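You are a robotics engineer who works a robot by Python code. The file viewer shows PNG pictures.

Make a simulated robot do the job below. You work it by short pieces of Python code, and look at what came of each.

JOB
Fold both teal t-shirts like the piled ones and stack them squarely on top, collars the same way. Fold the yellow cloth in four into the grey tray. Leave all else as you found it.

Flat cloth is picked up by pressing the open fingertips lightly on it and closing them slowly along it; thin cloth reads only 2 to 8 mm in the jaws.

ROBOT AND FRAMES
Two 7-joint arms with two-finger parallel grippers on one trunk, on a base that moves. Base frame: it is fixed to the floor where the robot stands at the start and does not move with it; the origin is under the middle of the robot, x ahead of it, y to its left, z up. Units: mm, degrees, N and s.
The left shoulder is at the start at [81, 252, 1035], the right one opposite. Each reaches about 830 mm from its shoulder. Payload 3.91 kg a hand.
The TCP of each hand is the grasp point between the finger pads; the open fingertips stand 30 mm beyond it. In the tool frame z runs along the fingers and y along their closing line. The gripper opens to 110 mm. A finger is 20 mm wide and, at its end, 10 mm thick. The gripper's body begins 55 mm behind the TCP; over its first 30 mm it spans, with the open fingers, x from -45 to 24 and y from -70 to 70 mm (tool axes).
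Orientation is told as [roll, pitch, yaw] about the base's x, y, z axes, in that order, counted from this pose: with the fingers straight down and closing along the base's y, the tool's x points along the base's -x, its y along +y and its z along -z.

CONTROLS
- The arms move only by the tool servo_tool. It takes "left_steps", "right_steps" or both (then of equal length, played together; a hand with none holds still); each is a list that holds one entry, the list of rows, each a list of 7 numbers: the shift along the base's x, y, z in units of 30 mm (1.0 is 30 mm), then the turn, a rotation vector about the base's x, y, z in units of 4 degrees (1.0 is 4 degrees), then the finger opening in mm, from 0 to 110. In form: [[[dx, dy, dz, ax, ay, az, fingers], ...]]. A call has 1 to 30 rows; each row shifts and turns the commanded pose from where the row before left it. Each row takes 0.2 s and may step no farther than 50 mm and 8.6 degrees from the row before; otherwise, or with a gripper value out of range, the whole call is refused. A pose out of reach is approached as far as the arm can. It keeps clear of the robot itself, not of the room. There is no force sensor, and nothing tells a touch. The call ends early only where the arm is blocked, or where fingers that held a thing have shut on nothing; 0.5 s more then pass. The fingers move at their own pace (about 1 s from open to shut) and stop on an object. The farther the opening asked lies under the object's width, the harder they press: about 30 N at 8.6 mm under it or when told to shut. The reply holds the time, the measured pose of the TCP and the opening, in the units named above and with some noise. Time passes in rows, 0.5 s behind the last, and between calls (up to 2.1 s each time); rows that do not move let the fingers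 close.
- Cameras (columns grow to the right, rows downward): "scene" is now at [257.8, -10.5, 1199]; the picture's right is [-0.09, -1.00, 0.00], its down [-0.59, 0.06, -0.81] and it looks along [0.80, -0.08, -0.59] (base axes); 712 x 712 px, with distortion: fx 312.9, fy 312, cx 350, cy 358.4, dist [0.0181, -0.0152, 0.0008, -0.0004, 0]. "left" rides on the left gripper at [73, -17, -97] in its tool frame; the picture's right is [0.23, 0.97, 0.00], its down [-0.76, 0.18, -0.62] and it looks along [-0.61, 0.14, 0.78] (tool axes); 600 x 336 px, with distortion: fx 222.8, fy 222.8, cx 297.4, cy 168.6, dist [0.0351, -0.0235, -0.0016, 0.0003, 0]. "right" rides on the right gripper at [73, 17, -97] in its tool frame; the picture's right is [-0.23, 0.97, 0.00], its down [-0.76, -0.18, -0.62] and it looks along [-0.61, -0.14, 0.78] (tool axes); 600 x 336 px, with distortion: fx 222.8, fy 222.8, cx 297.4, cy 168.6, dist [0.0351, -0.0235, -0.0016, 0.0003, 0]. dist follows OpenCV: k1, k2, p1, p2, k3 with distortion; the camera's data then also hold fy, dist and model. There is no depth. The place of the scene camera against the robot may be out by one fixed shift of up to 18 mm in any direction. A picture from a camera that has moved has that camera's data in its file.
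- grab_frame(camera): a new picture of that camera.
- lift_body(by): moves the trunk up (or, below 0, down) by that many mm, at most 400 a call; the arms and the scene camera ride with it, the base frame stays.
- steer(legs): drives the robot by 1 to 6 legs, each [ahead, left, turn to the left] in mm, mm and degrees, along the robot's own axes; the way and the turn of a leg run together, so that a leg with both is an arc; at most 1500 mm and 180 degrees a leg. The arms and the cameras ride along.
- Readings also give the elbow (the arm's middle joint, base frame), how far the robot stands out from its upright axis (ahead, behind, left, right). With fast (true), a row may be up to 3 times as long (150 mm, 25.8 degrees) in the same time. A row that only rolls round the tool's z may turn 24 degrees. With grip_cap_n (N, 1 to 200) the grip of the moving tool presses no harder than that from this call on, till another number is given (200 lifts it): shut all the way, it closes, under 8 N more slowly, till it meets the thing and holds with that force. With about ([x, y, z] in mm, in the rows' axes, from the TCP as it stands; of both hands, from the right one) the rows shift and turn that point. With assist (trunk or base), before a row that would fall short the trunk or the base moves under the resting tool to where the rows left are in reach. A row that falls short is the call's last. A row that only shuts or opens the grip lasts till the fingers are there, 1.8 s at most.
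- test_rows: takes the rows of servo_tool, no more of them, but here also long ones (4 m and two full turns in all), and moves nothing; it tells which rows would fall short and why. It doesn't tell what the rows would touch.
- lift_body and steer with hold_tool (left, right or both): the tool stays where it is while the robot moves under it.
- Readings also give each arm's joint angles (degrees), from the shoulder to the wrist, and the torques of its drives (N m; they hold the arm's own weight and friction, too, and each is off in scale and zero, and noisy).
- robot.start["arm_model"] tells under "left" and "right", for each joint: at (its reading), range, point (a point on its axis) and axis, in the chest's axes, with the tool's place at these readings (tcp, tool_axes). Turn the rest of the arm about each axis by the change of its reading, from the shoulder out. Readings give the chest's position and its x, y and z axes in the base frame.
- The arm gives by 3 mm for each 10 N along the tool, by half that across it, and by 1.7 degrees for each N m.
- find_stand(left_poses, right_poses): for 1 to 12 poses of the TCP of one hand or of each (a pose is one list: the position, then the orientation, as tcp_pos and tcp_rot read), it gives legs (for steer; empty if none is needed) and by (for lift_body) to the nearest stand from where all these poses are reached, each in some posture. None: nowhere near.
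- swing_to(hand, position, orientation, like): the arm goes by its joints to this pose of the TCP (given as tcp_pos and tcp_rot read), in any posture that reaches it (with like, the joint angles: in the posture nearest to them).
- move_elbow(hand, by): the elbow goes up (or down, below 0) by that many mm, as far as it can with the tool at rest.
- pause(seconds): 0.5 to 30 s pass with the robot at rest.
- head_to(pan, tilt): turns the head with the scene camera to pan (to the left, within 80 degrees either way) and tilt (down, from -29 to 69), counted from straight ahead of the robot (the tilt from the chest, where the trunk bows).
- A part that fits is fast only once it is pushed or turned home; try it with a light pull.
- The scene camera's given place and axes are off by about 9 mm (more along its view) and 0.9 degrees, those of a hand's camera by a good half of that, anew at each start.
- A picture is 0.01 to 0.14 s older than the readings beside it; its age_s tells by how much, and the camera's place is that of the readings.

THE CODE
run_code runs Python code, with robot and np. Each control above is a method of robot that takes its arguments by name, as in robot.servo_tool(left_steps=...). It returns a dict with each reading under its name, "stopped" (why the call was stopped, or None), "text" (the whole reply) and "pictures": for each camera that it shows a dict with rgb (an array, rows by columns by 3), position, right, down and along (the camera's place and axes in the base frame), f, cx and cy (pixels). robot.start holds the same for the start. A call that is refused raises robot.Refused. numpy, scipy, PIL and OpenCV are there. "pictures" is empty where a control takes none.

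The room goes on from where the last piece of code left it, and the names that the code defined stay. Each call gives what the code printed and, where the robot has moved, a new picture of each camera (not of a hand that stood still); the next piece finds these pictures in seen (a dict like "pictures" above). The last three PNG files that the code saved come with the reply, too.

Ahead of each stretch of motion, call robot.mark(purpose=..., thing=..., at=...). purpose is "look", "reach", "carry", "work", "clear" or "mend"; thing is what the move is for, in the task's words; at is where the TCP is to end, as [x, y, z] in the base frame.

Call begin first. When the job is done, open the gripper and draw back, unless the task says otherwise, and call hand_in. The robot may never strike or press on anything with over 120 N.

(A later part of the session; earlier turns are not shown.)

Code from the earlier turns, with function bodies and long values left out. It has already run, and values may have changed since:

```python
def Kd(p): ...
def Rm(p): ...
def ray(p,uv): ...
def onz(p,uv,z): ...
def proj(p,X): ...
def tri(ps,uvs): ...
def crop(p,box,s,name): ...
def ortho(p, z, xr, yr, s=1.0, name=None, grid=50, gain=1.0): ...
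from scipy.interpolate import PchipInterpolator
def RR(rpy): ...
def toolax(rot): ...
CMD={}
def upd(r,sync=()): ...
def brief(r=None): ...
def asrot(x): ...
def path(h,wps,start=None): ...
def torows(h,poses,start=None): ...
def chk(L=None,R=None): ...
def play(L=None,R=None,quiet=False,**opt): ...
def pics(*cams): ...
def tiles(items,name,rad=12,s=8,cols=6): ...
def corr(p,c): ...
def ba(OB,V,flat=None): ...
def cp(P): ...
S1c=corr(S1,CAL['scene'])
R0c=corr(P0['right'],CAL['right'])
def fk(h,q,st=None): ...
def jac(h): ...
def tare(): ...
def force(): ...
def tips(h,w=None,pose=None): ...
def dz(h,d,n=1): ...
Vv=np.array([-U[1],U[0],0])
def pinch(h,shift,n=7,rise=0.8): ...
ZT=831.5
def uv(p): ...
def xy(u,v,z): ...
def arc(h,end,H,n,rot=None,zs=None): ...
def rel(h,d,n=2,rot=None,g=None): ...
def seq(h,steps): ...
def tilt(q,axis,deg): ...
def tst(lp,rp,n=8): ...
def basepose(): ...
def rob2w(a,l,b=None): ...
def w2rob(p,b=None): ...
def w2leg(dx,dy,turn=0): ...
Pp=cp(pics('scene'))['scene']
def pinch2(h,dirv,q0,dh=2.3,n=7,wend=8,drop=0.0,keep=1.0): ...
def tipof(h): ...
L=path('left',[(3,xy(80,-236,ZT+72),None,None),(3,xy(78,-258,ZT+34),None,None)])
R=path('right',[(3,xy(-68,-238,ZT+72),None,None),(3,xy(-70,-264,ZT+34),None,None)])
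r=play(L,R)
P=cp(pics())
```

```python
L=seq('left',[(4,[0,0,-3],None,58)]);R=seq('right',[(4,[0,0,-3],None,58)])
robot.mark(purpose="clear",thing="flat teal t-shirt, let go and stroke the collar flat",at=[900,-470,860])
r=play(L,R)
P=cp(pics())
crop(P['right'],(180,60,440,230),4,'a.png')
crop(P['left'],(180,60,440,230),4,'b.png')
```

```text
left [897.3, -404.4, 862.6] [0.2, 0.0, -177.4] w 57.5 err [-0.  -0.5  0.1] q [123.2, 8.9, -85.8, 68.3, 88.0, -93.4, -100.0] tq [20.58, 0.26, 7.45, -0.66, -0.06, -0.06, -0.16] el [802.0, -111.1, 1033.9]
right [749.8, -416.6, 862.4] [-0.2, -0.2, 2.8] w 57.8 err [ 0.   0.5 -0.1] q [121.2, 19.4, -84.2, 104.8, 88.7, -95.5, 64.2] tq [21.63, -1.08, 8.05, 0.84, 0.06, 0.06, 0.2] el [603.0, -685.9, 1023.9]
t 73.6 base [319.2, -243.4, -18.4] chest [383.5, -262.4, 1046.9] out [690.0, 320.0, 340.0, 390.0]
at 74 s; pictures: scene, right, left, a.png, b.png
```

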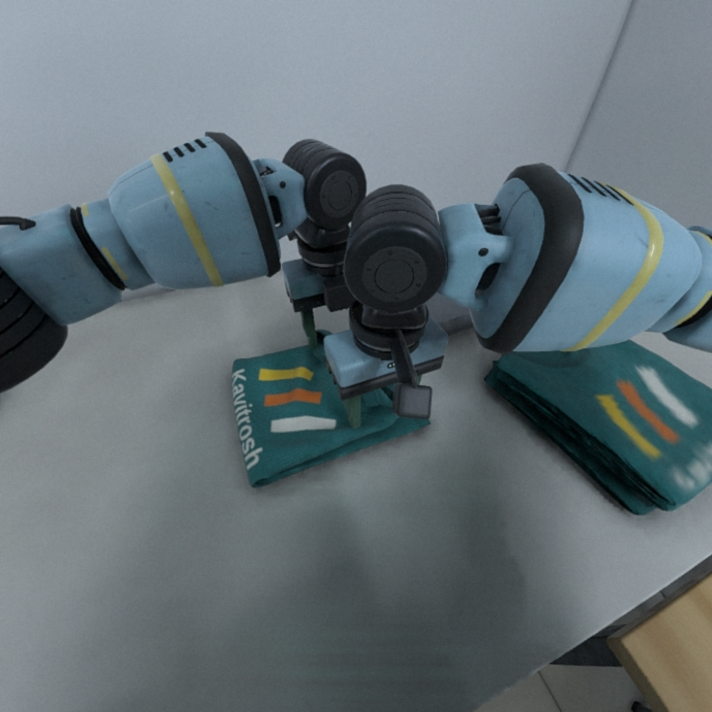

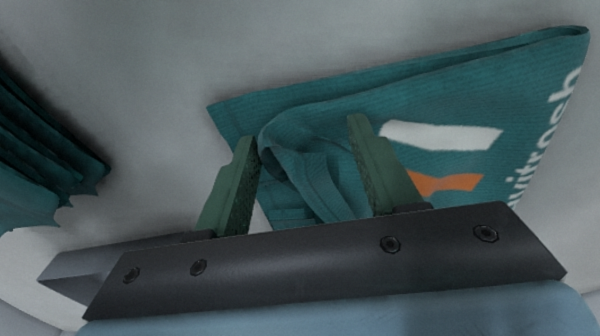

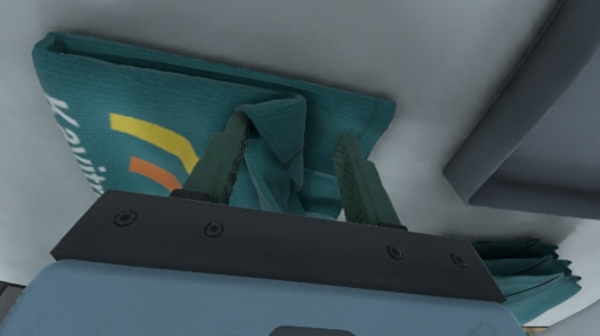

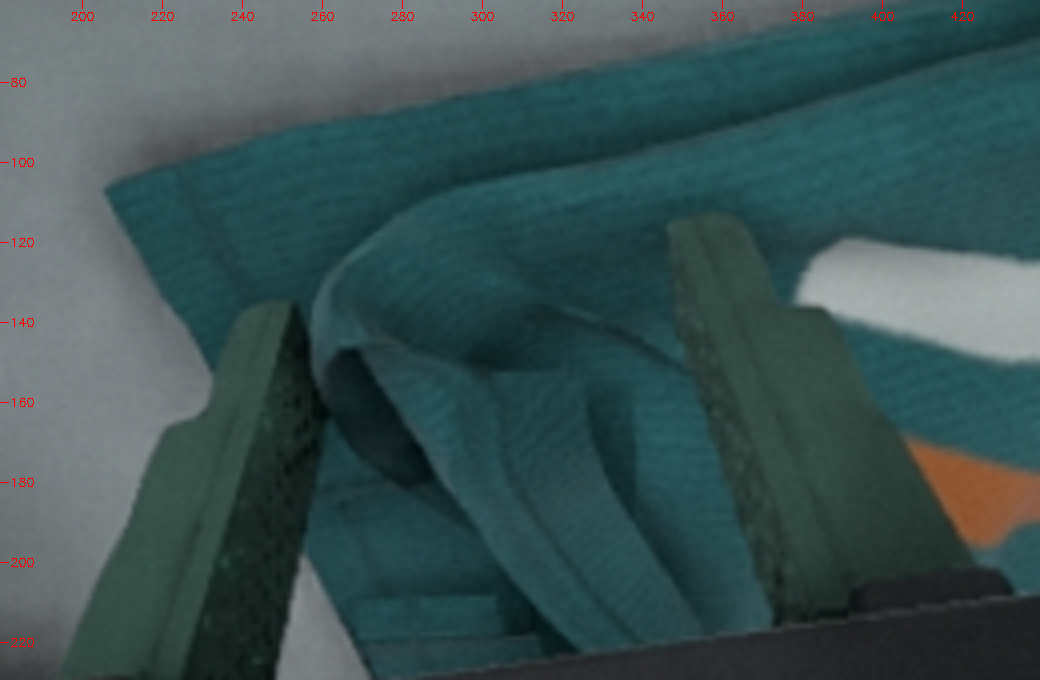

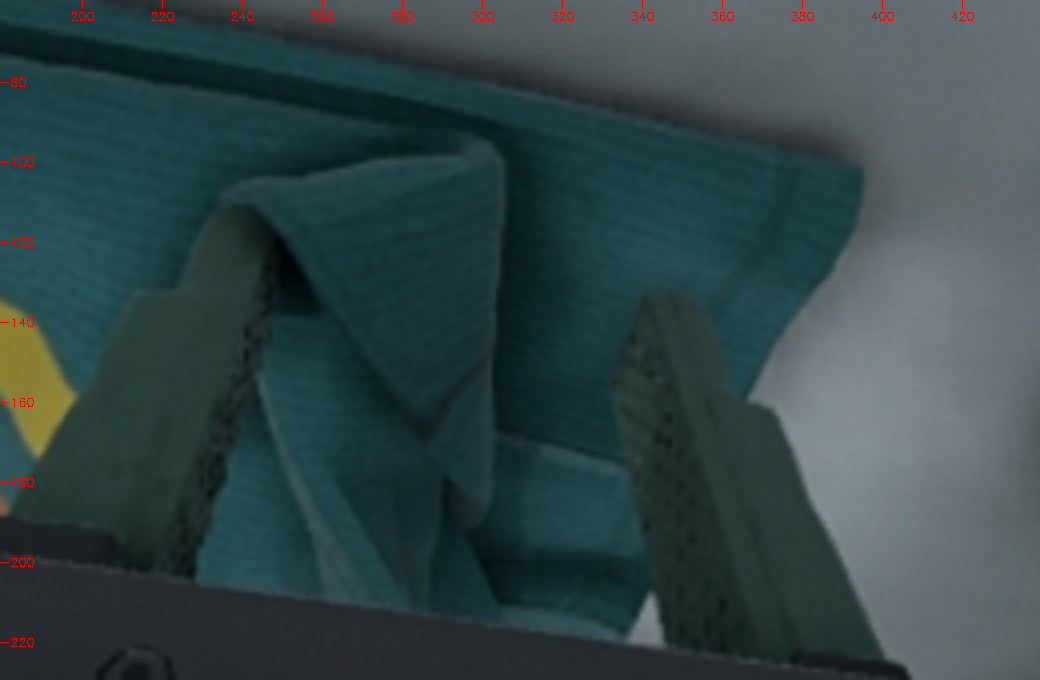

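```python
pl=CMD['left'][0];pr=CMD['right'][0]
def at(h,face,w,z):  # rear (+v) finger's inner face at v=face
    u,_=uv(CMD[h][0]); return xy(u,face-w/2,z)
vl=uv(pl)[1]+29;vr=uv(pr)[1]+29
L=path('left',[(2,at('left',vl+22,70,862),None,70),(1,at('left',vl+20,70,852),None,None),(6,at('left',-305,42,851),None,42),(2,at('left',-312,42,880),None,None)])
R=path('right',[(2,at('right',vr+3,62,860),None,62),(1,at('right',vr+2,62,852),None,None),(6,at('right',-308,42,850),None,42),(2,at('right',-315,42,880),None,None)])
chk(L,R); print(L[-1][0],R[-1][0])
r=play(L,R)
P=cp(pics())
ortho(P['left'],815,(680,980),(-560,-180),2.5,'a.png',50)
ortho(P['right'],815,(680,980),(-560,-180),2.5,'b.png',50)
```

```text
left 11 max step 19.2 max turn 0.0
right 11 max step 19.8 max turn 0.0
every row is in reach
[ 900.97385205 -478.79216169  880.        ] [ 753.29709304 -489.01834603  880.        ]
left [900.7, -479.3, 879.6] [0.2, 0.1, -177.4] w 42.0 err [-0.3 -0.5 -0.4] q [125.3, -8.4, -84.8, 42.4, 87.3, -94.2, -108.4] tq [20.86, -0.33, 5.58, -0.58, -0.08, 0.03, -0.27] el [762.0, -204.1, 1047.2]
right [753.1, -488.0, 880.2] [-0.2, -0.2, 2.9] w 41.8 err [-0.2  1.   0.2] q [122.5, 29.3, -82.6, 106.1, 90.5, -96.8, 55.7] tq [21.91, -1.8, 7.98, 0.33, 0.07, -0.08, 0.25] el [568.0, -731.8, 1033.1]
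t 76.3 base [319.2, -243.4, -18.4] chest [383.5, -262.3, 1047.2] out [710.0, 320.0, 310.0, 450.0]
at 76 s; pictures: scene, right, left, a.png, b.png
```

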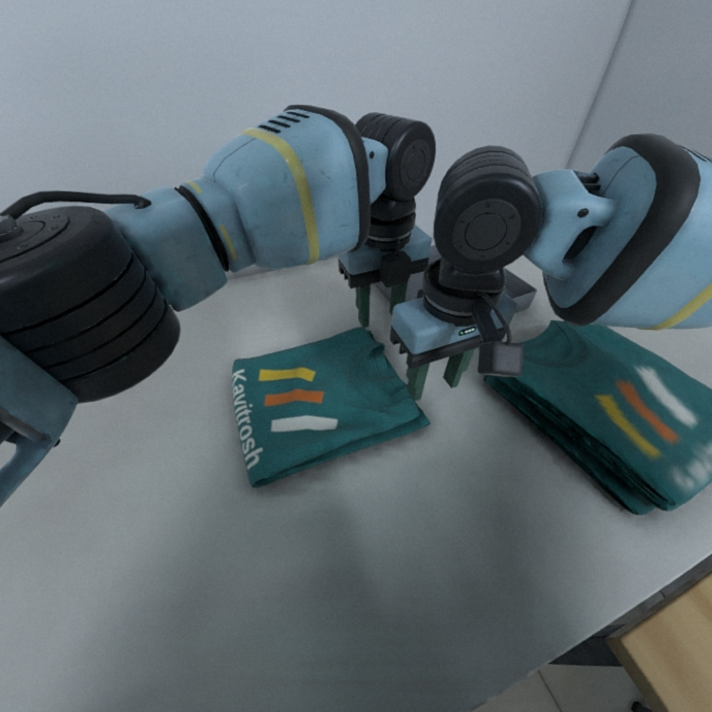

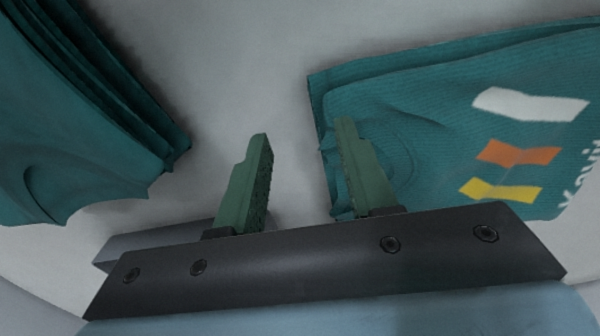

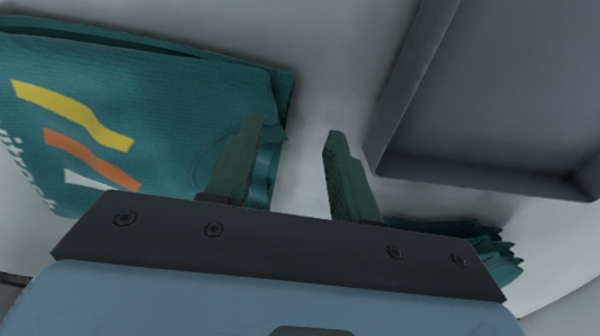

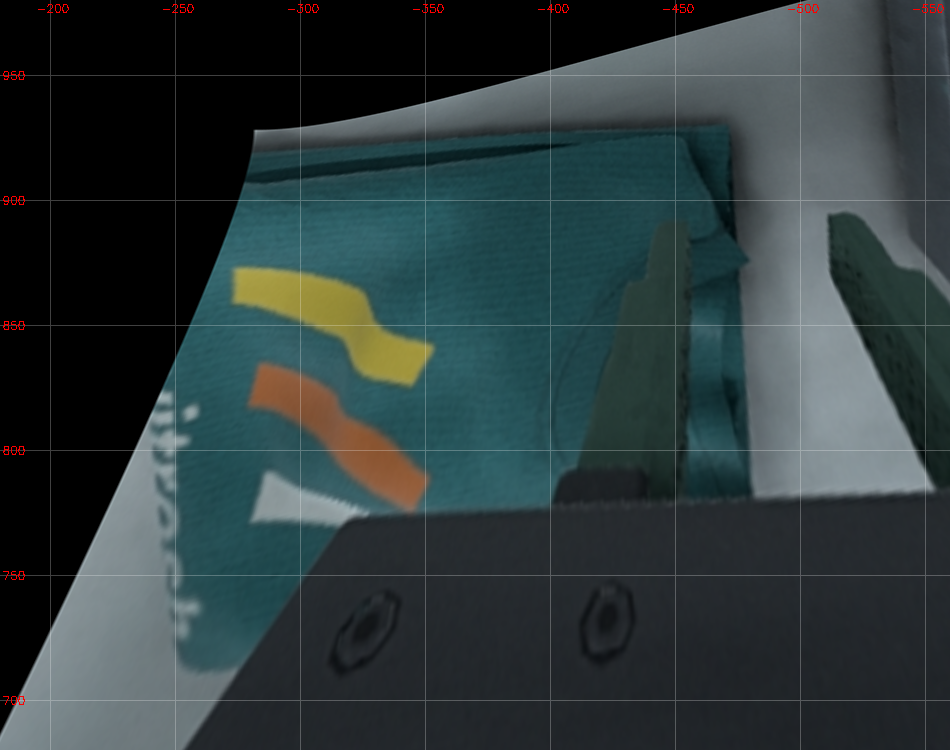

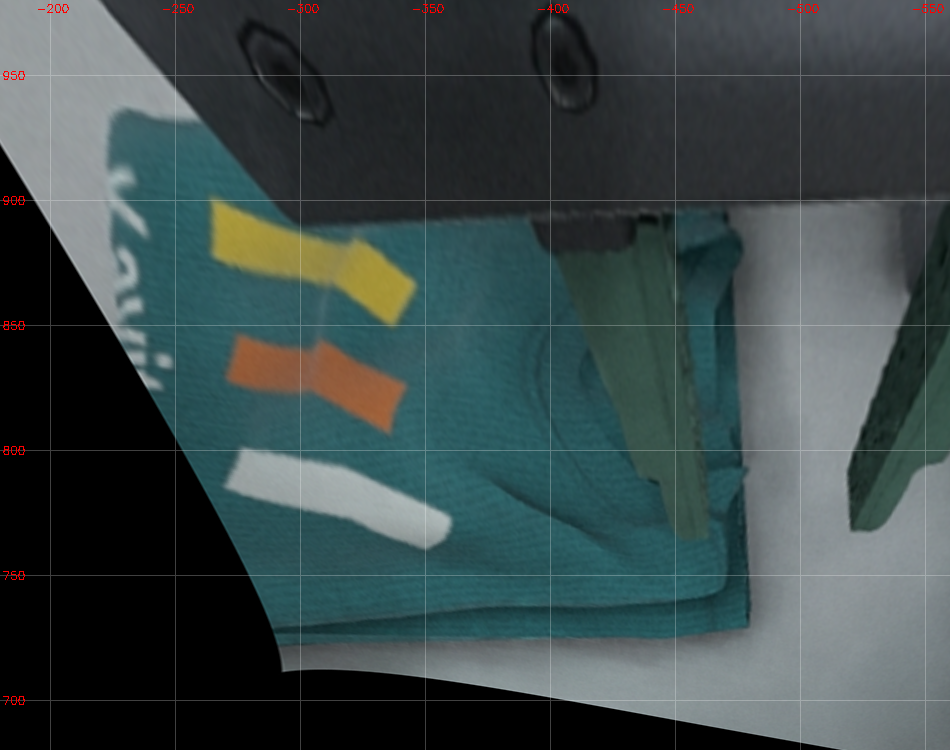

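```python
P5=P
crop(P['scene'],(210,300,460,510),4,'a.png')
crop(P['right'],(280,30,600,240),3.5,'b.png')
PZ=856
ortho(Pp,PZ,(500,880),(-880,-520),2.5,'c.png',50)
```

```text
at 76 s; pictures: a.png, b.png, c.png
```

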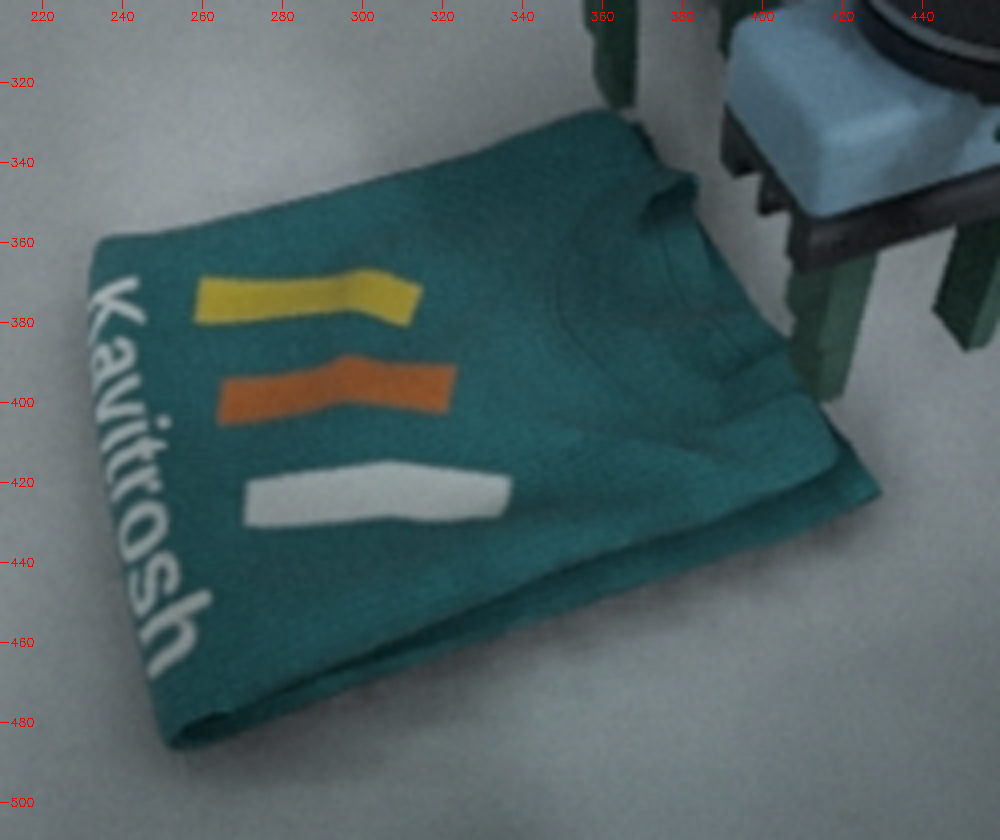

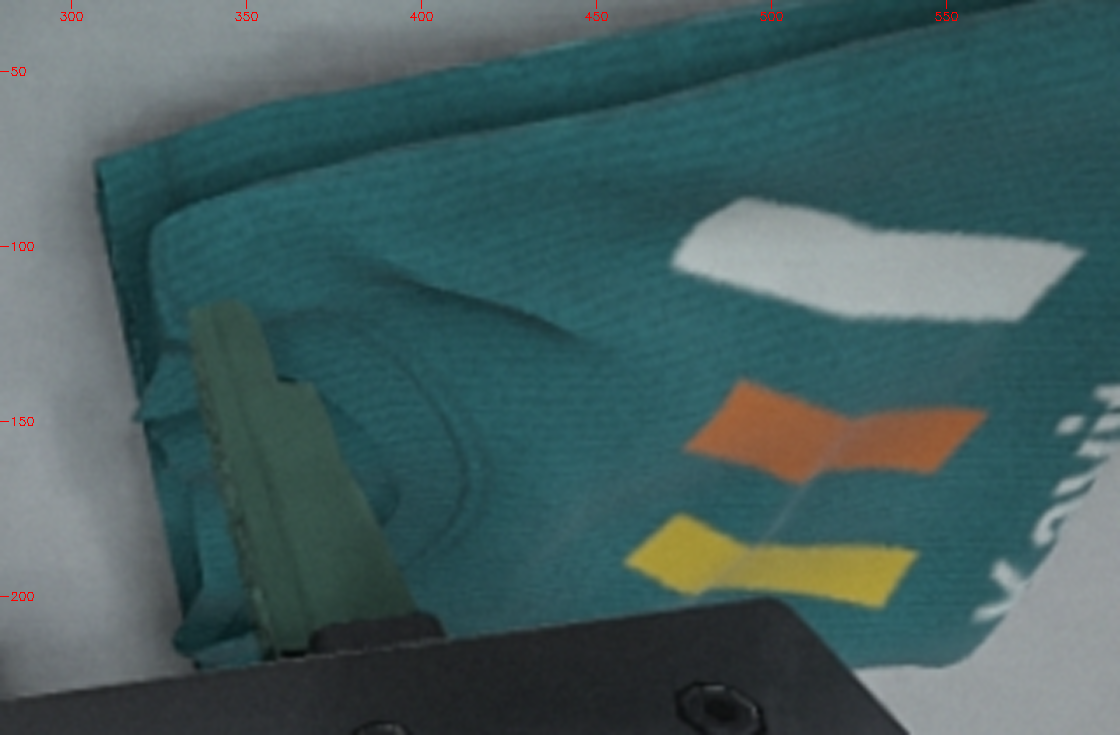

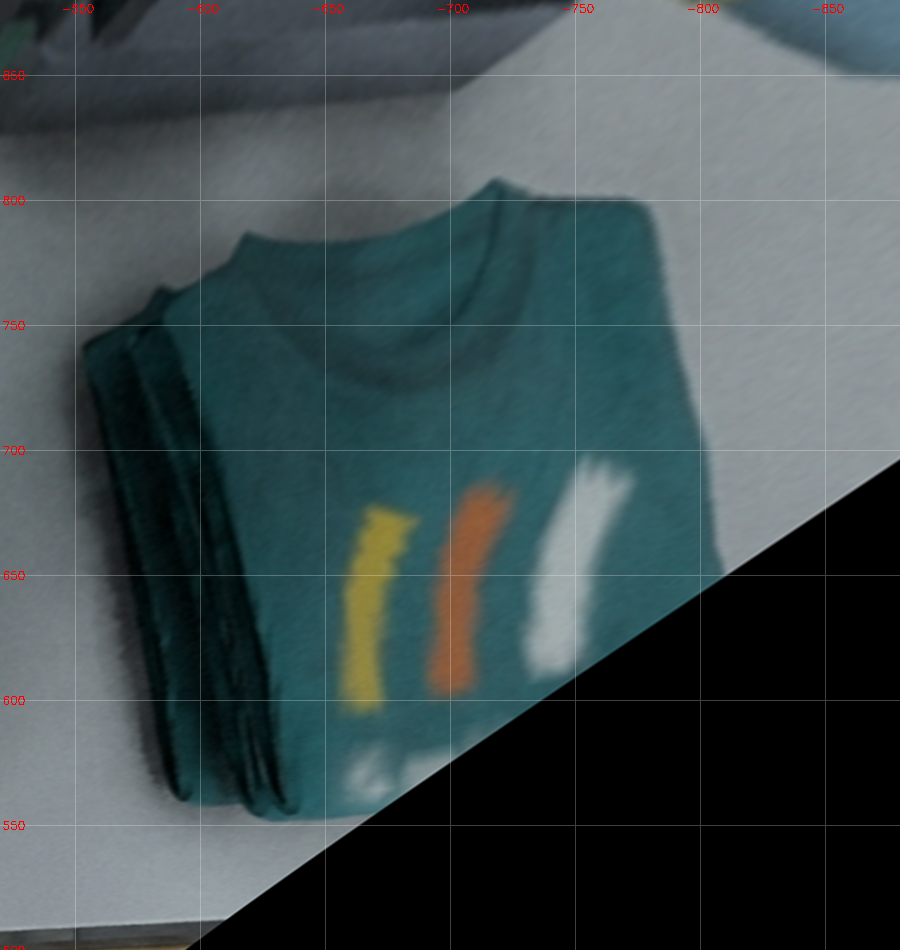

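```python
print('Ltip',tri([Pp,P5['right']],[(513,340.5),(146.5,198.5)]))
print('Rtip',tri([Pp,P5['right']],[(559,316.5),(63.5,226)]))
print('Rtip S1',tri([Pp,S1c],[(559,316.5),(302.5,198.3)]))
print('yel far',tri([Pp,S1c,R0c],[(614,391),(331.5,214.5),(63,276)]))
print('yel near',tri([Pp,S1c,R0c],[(669,452),(356,223),(30,256)]))
print('white far',tri([Pp,S1c,R0c],[(653,362),(347,201.5),(39,282)]))
print('white near',tri([Pp,S1c,R0c],[(705,419),(369,211),(11,262)]))
print('far right corner',tri([Pp,S1c,R0c],[(596,312.5),(318,191),(73,303)]))
print('near-left top fold',tri([Pp,S1c],[(688,497),(366,234)]))
print('far-left top',tri([Pp,S1c],[(508,364),(282,220)]))
print('bottom',onz(Pp,[(493,376),(649,509)],803))
crop(P5['right'],(0,20,220,250),4,'a.png')
ortho(S1c,857,(500,880),(-880,-520),2.5,'b.png',50)
```

```text
Ltip (array([ 795.59962703, -628.51110167,  846.08553307]), [0.7166944301925678, 0.716694430192832])
Rtip (array([ 818.28595363, -732.36234812,  845.07484717]), [0.12356992770637748, 0.12356992770638645])
Rtip S1 (array([ 816.04390398, -728.86705091,  847.63727747]), [0.05324329278188494, 0.0532432927822111])
yel far (array([ 676.12353884, -677.0487691 ,  853.55083224]), [1.8331800788473207, 2.446044240613131, 2.483351541377523])
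yel near (array([ 594.49097599, -660.03359613,  859.15504667]), [0.34606144186107785, 2.0370818146890404, 2.3264058670526997])
white far (array([ 697.36862067, -771.61308191,  849.48815054]), [1.7248665468941613, 2.970834459797367, 3.023268813333647])
white near (array([ 611.06609589, -740.62982887,  855.00054344]), [1.2503135232445841, 2.2195179931468516, 2.38644268114589])
far right corner (array([ 802.46199133, -782.82137167,  850.84274695]), [1.6424352581757697, 3.4332256495963076, 3.457407619387258])
near-left top fold (array([ 555.58751936, -639.33678503,  854.14056093]), [0.530666402053393, 0.5306664020533675])
far-left top (array([ 751.85199793, -584.04939441,  856.92995595]), [0.5526188908195061, 0.5526188908195981])
bottom [[ 773.28515448 -595.88023982  803.        ]
 [ 560.59043405 -641.94663574  803.        ]]
at 76 s; pictures: a.png, b.png
```

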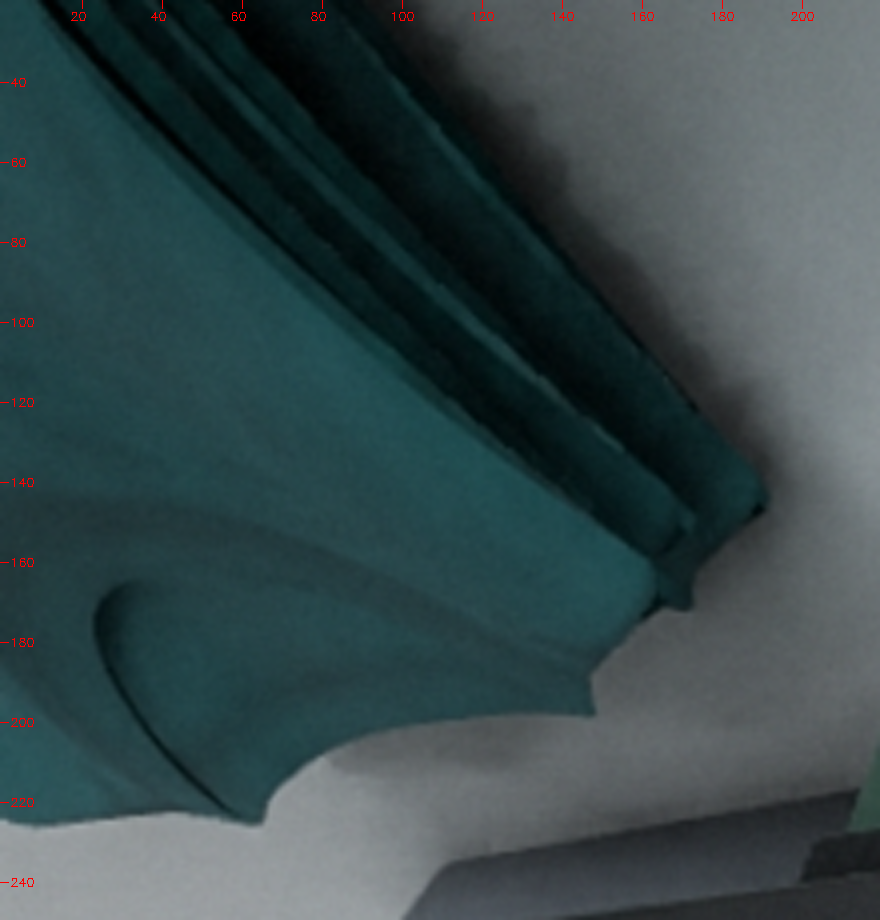

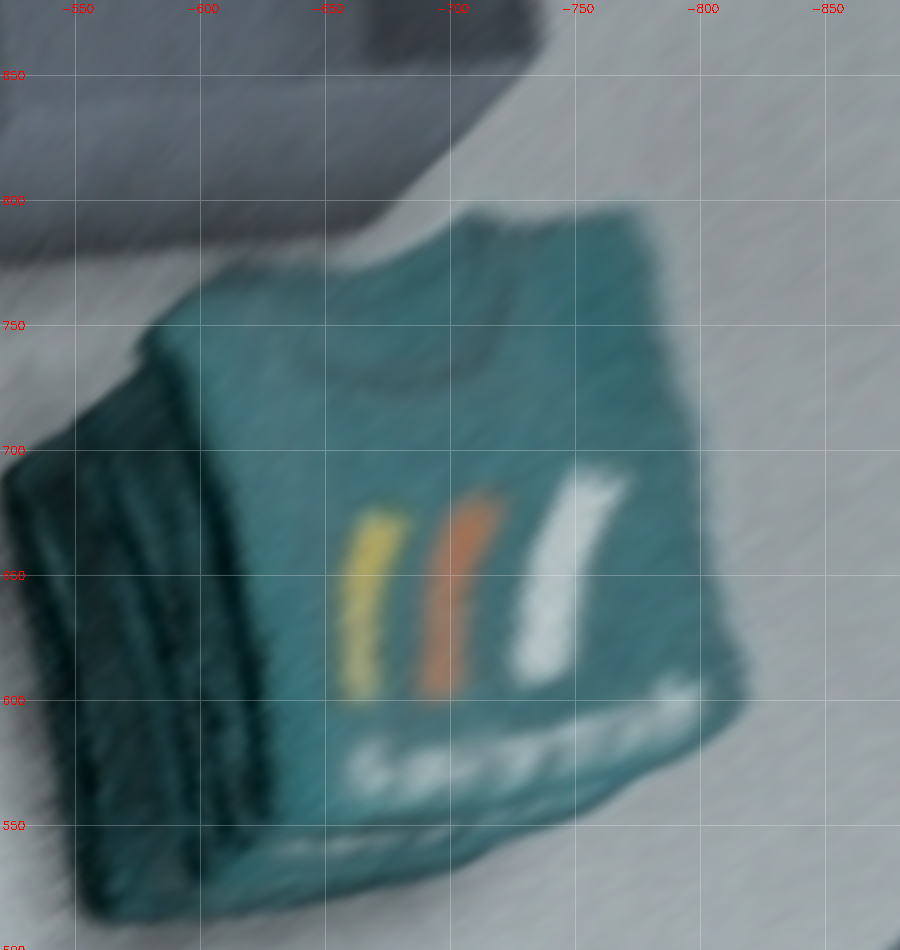

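```python
def pose_tip(tip,q): return np.array(tip,float)-30*toolax(q)[:,2]
def prep(h,cx,cy,q0,dirv,w,dh,zc,n1=3,zh=22):
    ax=np.cross([0,0,1.],dirv); q=tilt(q0,ax,-np.degrees(np.arcsin(dh/(w+10))))
    return path(h,[(n1,pose_tip([cx,cy,zc-30+zh],q),q,w),(3,pose_tip([cx,cy,zc-30],q),None,None)])
L=prep('left',901,-441,[0,0,-177.2],Vv,48,3.6,832,zh=32);R=prep('right',754,-447.5,[0,0,2.8],Vv,48,3.6,832,zh=32)
chk(L,R)
robot.mark(purpose="reach",thing="folded teal t-shirt, open end",at=[901,-441,832])
r=play(L,R)
P=pics('left','right')
crop(P['right'],(190,70,410,200),5,'a.png')
crop(P['left'],(190,70,410,200),5,'b.png')
```

```text
left 6 max step 17.7 max turn 1.24
right 6 max step 19.5 max turn 1.24
every row is in reach
left [900.4, -443.3, 835.3] [-3.6, 0.3, -177.3] w 48.0 err [-0.7 -0.4  3.4] q [121.9, -2.1, -88.7, 52.1, 86.6, -93.4, -104.9] tq [16.46, 0.11, 4.02, -0.54, 0.16, -0.02, -0.2] el [780.2, -171.9, 1026.1]
right [754.1, -448.0, 835.7] [3.7, -0.5, 2.7] w 48.6 err [0.  1.4 3.8] q [117.8, 25.6, -84.7, 105.4, 87.1, -90.6, 58.6] tq [17.5, -1.14, 5.52, 1.39, 0.1, 0.12, 0.23] el [580.0, -714.9, 1006.0]
t 78.2 base [319.2, -243.4, -18.4] chest [382.6, -261.9, 1046.7] out [700.0, 320.0, 310.0, 430.0]
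at 79 s; pictures: scene, right, left, a.png, b.png
```

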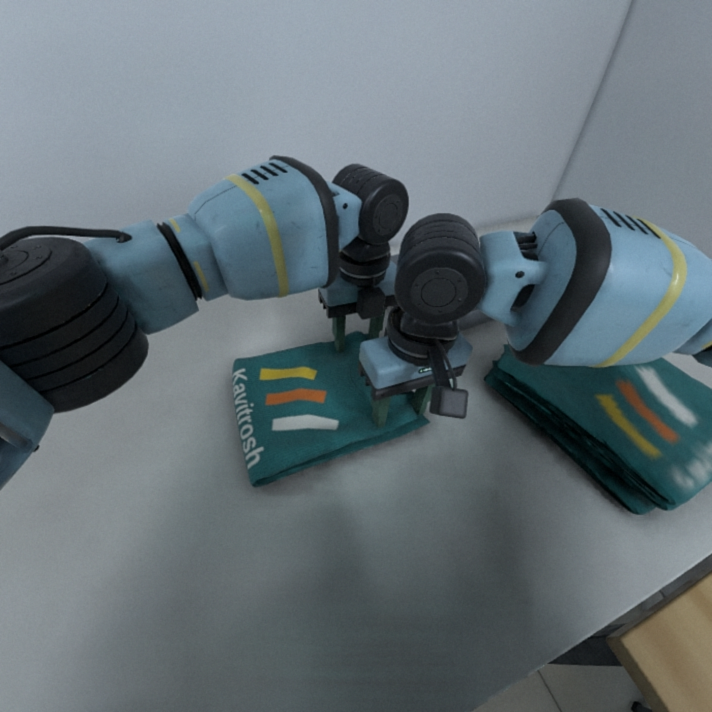

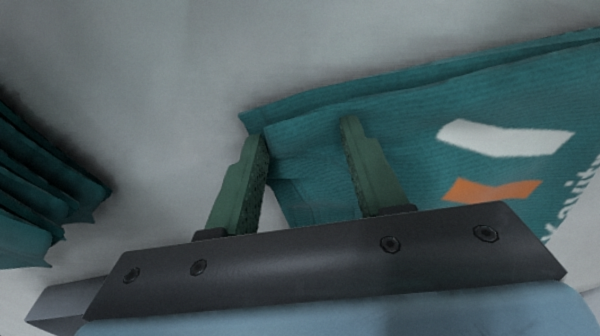

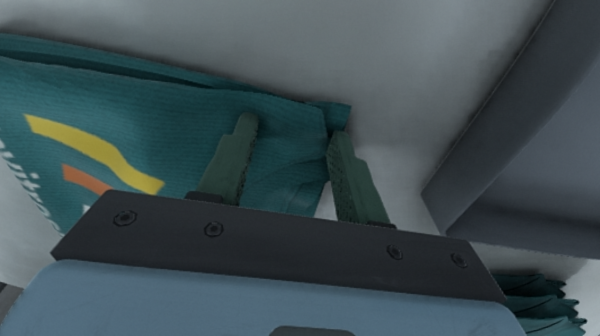

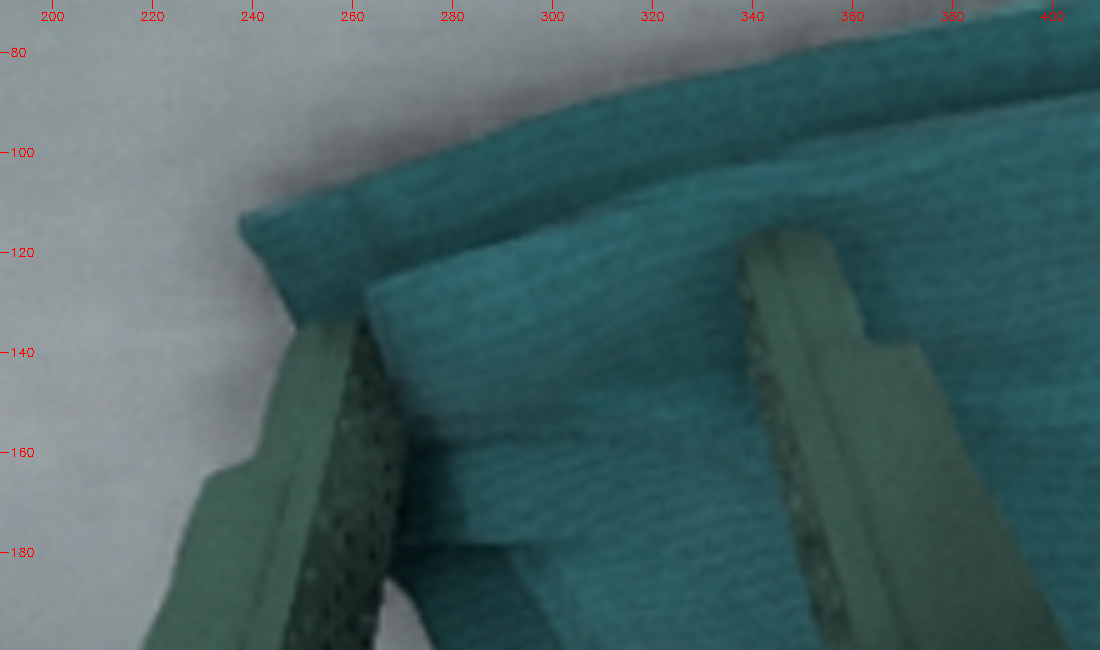

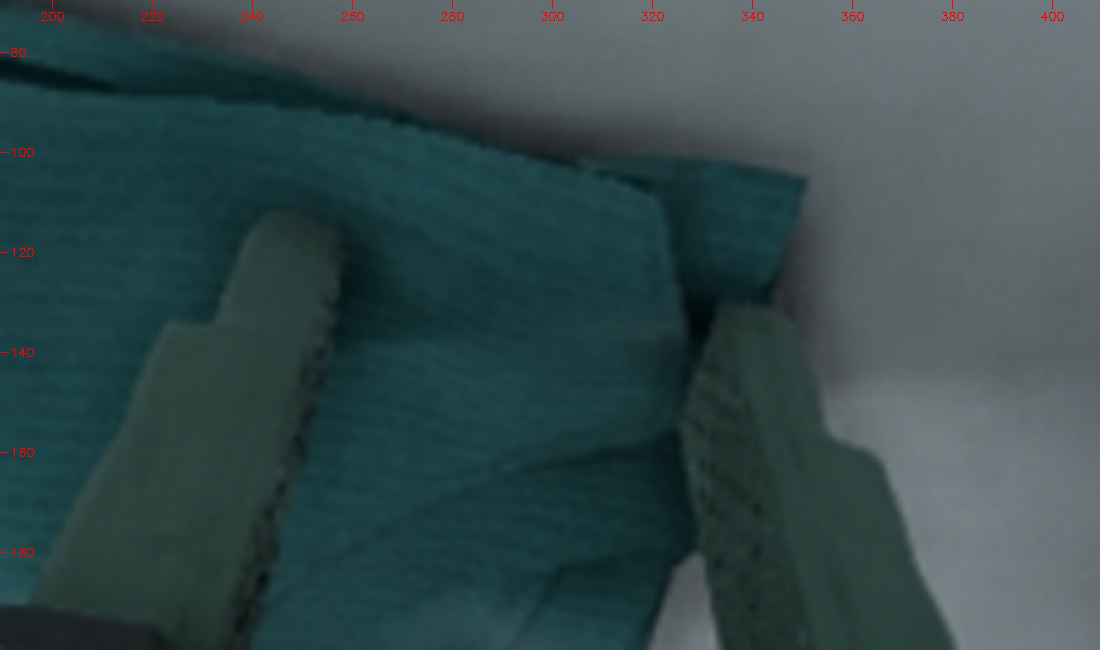

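```python
L=pinch2('left',Vv,[0,0,-177.2],dh=4.3,wend=15,drop=-0.5);R=pinch2('right',Vv,[0,0,2.8],dh=4.3,wend=15,drop=-0.5)
chk(L,R)
robot.mark(purpose="work",thing="folded teal t-shirt, pinch all layers",at=[900,-430,833])
r=play(L,R)
P=pics('left','right')
crop(P['right'],(190,70,410,200),5,'a.png')
crop(P['left'],(190,70,410,200),5,'b.png')
```

```text
left 9 max step 2.1 max turn 1.6
right 9 max step 2.1 max turn 1.6
every row is in reach
left [899.4, -431.2, 836.2] [-10.1, 0.1, -177.3] w 9.2 err [-1.  -1.5  4.1] q [122.5, -4.5, -90.3, 48.3, 86.3, -98.7, -106.5] tq [16.75, -0.6, 3.38, -1.89, -0.22, 0.34, -0.21] el [772.9, -183.9, 1028.0]
right [753.5, -436.2, 836.6] [10.1, -0.6, 3.0] w 8.4 err [ 0.1 -0.   4.5] q [115.4, 26.6, -82.1, 105.5, 88.9, -87.2, 57.0] tq [16.99, -1.63, 5.04, 1.21, 0.35, -0.02, 0.15] el [575.0, -718.9, 994.1]
t 81.5 base [319.2, -243.4, -18.4] chest [382.3, -261.9, 1046.6] out [700.0, 320.0, 310.0, 440.0]
at 82 s; pictures: scene, right, left, a.png, b.png
```

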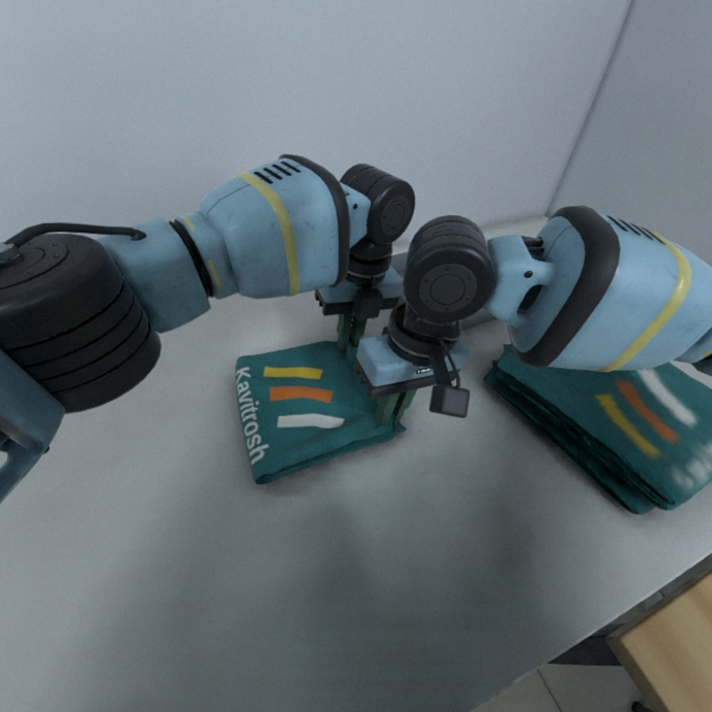

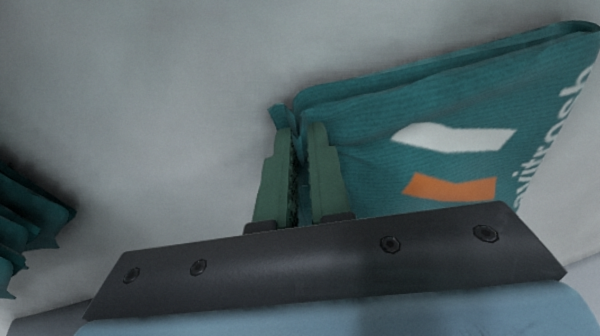

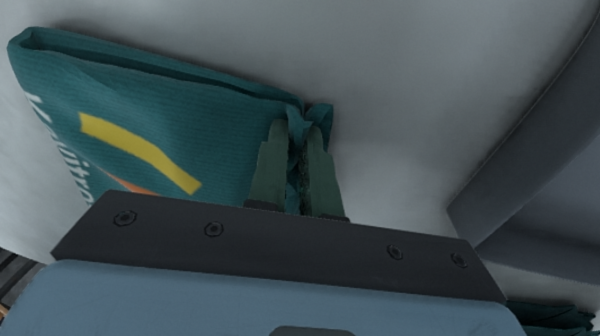

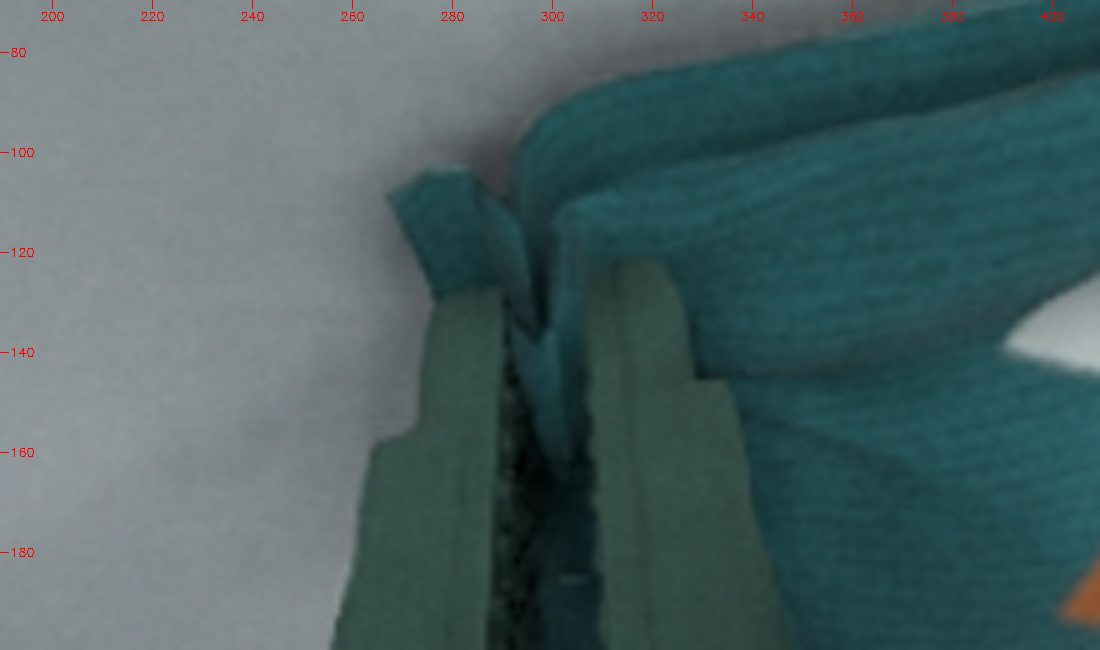

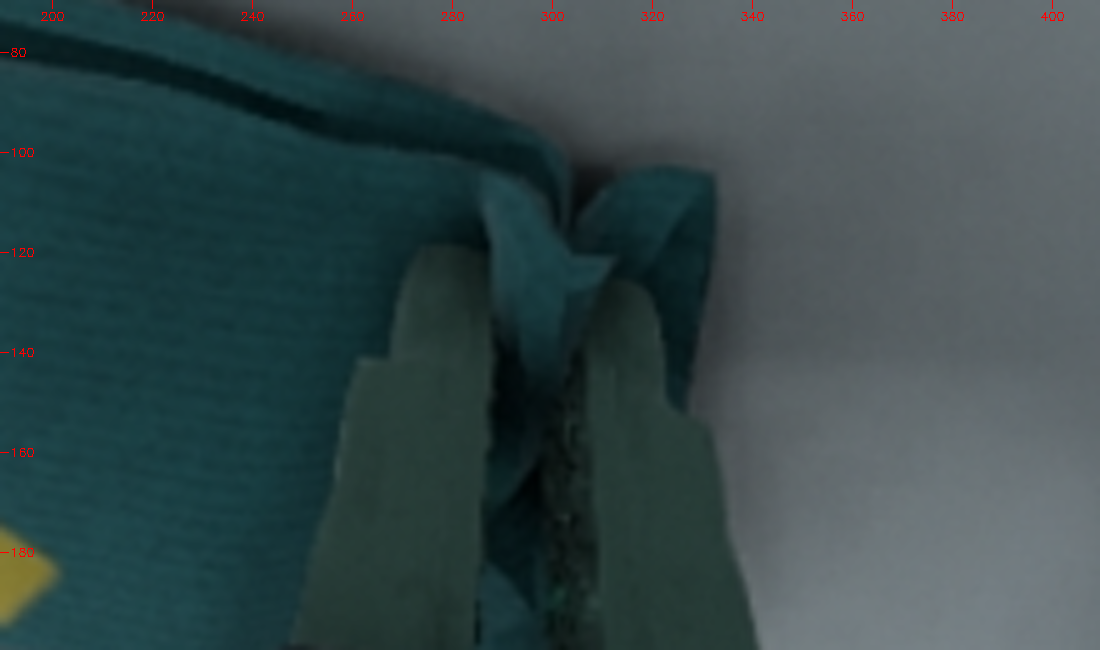

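```python
def pairpose(c,phi,sep,tau=0.,splay=0.):
    """c: mid of the finger tips; phi: direction from right to left hand; tau>0: fingers lean toward the outer side (phi-90)"""
    d=np.array([np.cos(np.radians(phi)),np.sin(np.radians(phi)),0]); o=np.array([d[1],-d[0],0]); out=[]
    for s,y0 in((1,phi-180),(-1,phi)):
        q=tilt(tilt([0,0,y0],o,-s*splay),d,-tau)
        out.append((pose_tip(np.array(c,float)+s*sep/2*d,q),q))
    return out
def pairpath(keys,g=(0.,0.)):
    """keys: (n,c,phi,sep,tau); first key has n=0"""
    T=np.cumsum([k[0] for k in keys]); Y=np.array([np.r_[k[1],k[2:]] for k in keys],float)
    f=PchipInterpolator(T,Y); L=[];R=[]
    for t in range(1,T[-1]+1):
        y=f(t); a,b=pairpose(y[:3],*y[3:]); L.append((a[0],a[1],g[0])); R.append((b[0],b[1],g[1]))
    return L,R
def pairnow():
    a,b=tipof('left'),tipof('right'); d=a-b
    return (a+b)/2,np.degrees(np.arctan2(d[1],d[0])),np.linalg.norm(d[:2])
c,phi,sep=pairnow(); print(c,phi,sep)
print([ (np.round(p,1),np.round(q.as_euler('xyz',degrees=True),1)) for p,q in pairpose(c,phi,sep,-10)]); print(CMD['left'][0],CMD['left'][1].as_euler('xyz',degrees=True))
PO=np.array([808,-685,0.]);PA=np.array([np.cos(np.radians(12.4)),np.sin(np.radians(12.4)),0]);PB=np.array([-PA[1],PA[0],0])
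def pxy(a,b,z): return PO+a*PA+b*PB+[0,0,z]
B1=(308,-318,-40.)
def via(p,b): # world point that riding to stand b brings to p
    return np.r_[rob2w(*w2rob(p,b)),p[2]]
dth=basepose()[1]-B1[2]
cend=via(pxy(-225,0,1080),B1); print(cend,102.4+dth)
L,R=pairpath([(0,c,phi,sep,-10),(3,c+[0,12,55],phi,sep,-4),(4,c+[-6,40,175],phi+2,sep,0),(3,c+[-15,35,235],phi+18,sep,0),(13,cend,102.4+dth,sep,0)])
chk(L,R)
# the laying, as it would be from stand B1
Ll,Rl=pairpath([(0,cend,102.4+dth,sep,0),(3,via(pxy(-215,0,1035),B1),102.4+dth,sep,0),(4,via(pxy(-120,0,975),B1),102.4+dth,sep,6),(4,via(pxy(-50,0,875),B1),102.4+dth,sep,12)])
chk(L+Ll,R+Rl)
```

```text
[ 826.6939788  -427.76969873  802.5       ] 2.5318376224500367 147.1436373072244
[(array([ 900.4, -429.7,  832. ]), array([ -10. ,   -0. , -177.5])), (array([ 753.4, -436.2,  832. ]), array([10. ,  0. ,  2.5]))]
[ 900.44604361 -429.6735384   832.05290849] [  -9.90412368    0.         -177.2       ]
[ 732.65649995 -526.38409726 1080.        ] 124.0
left 23 max step 34.199999999999996 max turn 9.92
right 23 max step 33.9 max turn 9.92
every row is in reach
left 34 max step 34.199999999999996 max turn 9.92
right 34 max step 33.9 max turn 9.92
every row is in reach
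at 82 s; pictures: scene
```

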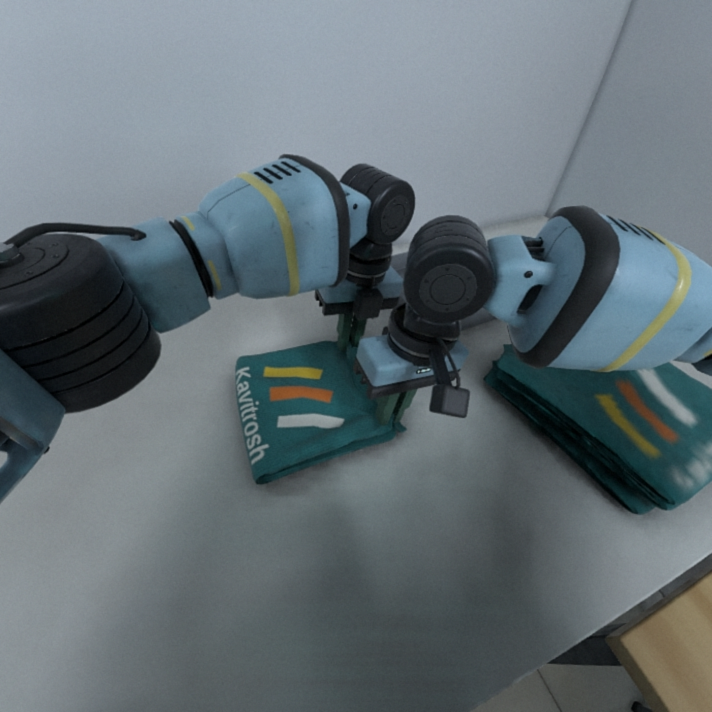

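```python
L,R=pairpath([(0,c,phi,sep,-10),(3,c+[0,12,55],phi,sep,-4),(4,c+[-6,40,175],phi+2,sep,0),(3,c+[-15,35,235],phi+18,sep,0),(16,cend,102.4+dth,sep,0)])
chk(L,R)
robot.mark(purpose="carry",thing="folded teal t-shirt onto the pile",at=list(pxy(-50,74,895)))
r=play(L[:9],R[:9]); Lr,Rr=L[9:],R[9:]
```

```text
left 26 max step 34.199999999999996 max turn 7.36
right 26 max step 33.9 max turn 7.36
every row is in reach
left [886.1, -372.5, 1054.3] [0.1, -0.1, -166.1] w 7.8 err [-0.4  0.  -0.4] q [144.8, 10.4, -86.5, 64.5, 106.0, -105.1, -91.1] tq [20.04, 1.08, 7.04, -2.18, 0.04, -0.16, -0.19] el [782.0, -96.0, 1155.9]
right [743.1, -407.3, 1055.2] [-0.1, -0.2, 13.9] w 7.6 err [-0.7  1.   0.5] q [145.5, 15.9, -80.0, 93.8, 112.2, -103.7, 50.3] tq [21.44, -0.75, 7.07, -2.14, 0.28, -0.22, 0.19] el [588.9, -661.1, 1161.0]
t 83.8 base [319.2, -243.4, -18.4] chest [383.6, -262.2, 1046.4] out [650.0, 320.0, 350.0, 380.0]
at 84 s; pictures: scene, right, left
```

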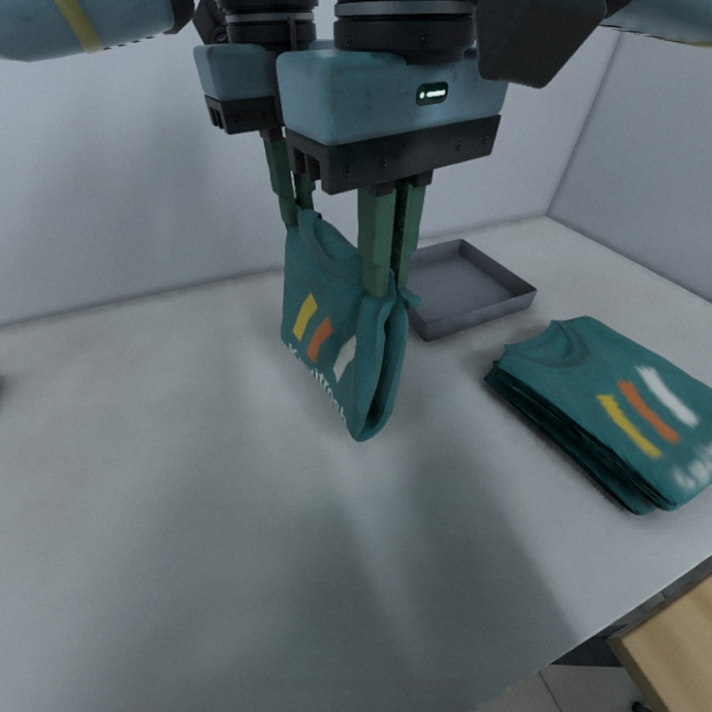

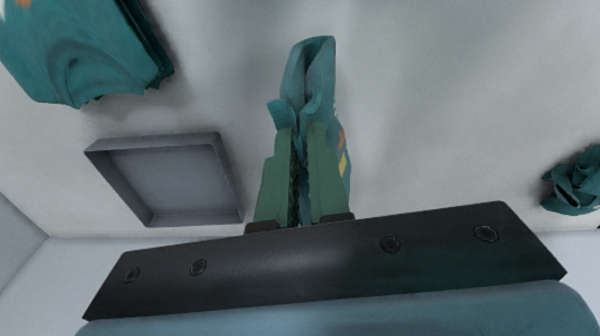

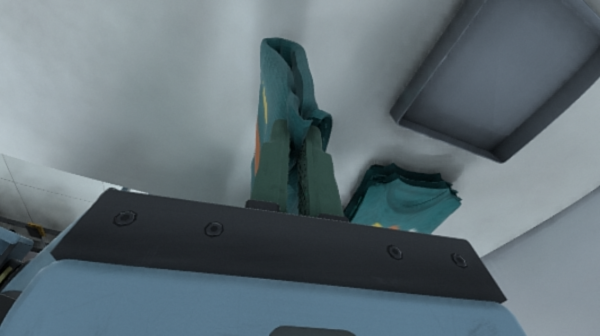

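```python
PT=cp(pics())  # good views of the tray
r=play(Lr,Rr)
o,hd=basepose()
r=robot.steer(legs=[w2leg(B1[0]-o[0],B1[1]-o[1],B1[2]-hd)]); upd(r,('left','right')); brief(r)
c,phi,sep=pairnow(); print(c,phi,sep,(c-PO)@PA,(c-PO)@PB)
P=cp(pics())
```

```text
left [690.9, -466.0, 1109.4] [0.4, 0.0, -55.9] w 7.2 err [-0.6 -0.6 -0.6] q [161.3, -4.9, -89.2, 71.7, 126.3, -98.9, 42.0] tq [13.98, 5.43, 6.15, -4.39, 0.0, -0.14, -0.23] el [707.9, -165.0, 1234.9]
right [773.1, -586.9, 1110.2] [-0.1, -0.1, 124.1] w 6.5 err [-0.7  0.5  0.2] q [150.5, 30.8, -84.2, 79.5, 110.4, -112.5, -88.3] tq [22.25, -2.51, 6.9, -1.32, -0.1, -0.01, 0.18] el [530.0, -728.1, 1173.1]
t 88.2 base [319.2, -243.4, -18.4] chest [383.5, -262.4, 1046.1] out [610.0, 320.0, 310.0, 470.0]
left [573.5, -659.5, 1109.4] [0.2, -0.1, -77.5] w 7.3 err [0. 0. 0.] q [159.0, -4.8, -86.6, 72.0, 123.5, -100.3, 43.3] tq [14.31, 5.03, 6.97, -3.96, 0.18, -0.1, -0.33] el [703.8, -389.9, 1227.8]
right [606.0, -801.9, 1110.0] [0.0, 0.0, 102.5] w 6.5 err [0. 0. 0.] q [150.2, 30.7, -84.3, 79.6, 110.3, -112.3, -88.3] tq [22.88, -2.38, 6.6, -2.32, -0.15, -0.17, 0.24] el [326.9, -843.7, 1174.1]
t 90.8 base [312.2, -315.8, -39.7] chest [362.2, -356.5, 1047.6] out [610.0, 320.0, 310.0, 470.0]
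[ 589.80678497 -730.71422647 1079.70011423] 102.8154626608866 146.0086924208211 -222.91972381419885 2.2059736932166802
at 93 s; pictures: scene, right, left
```

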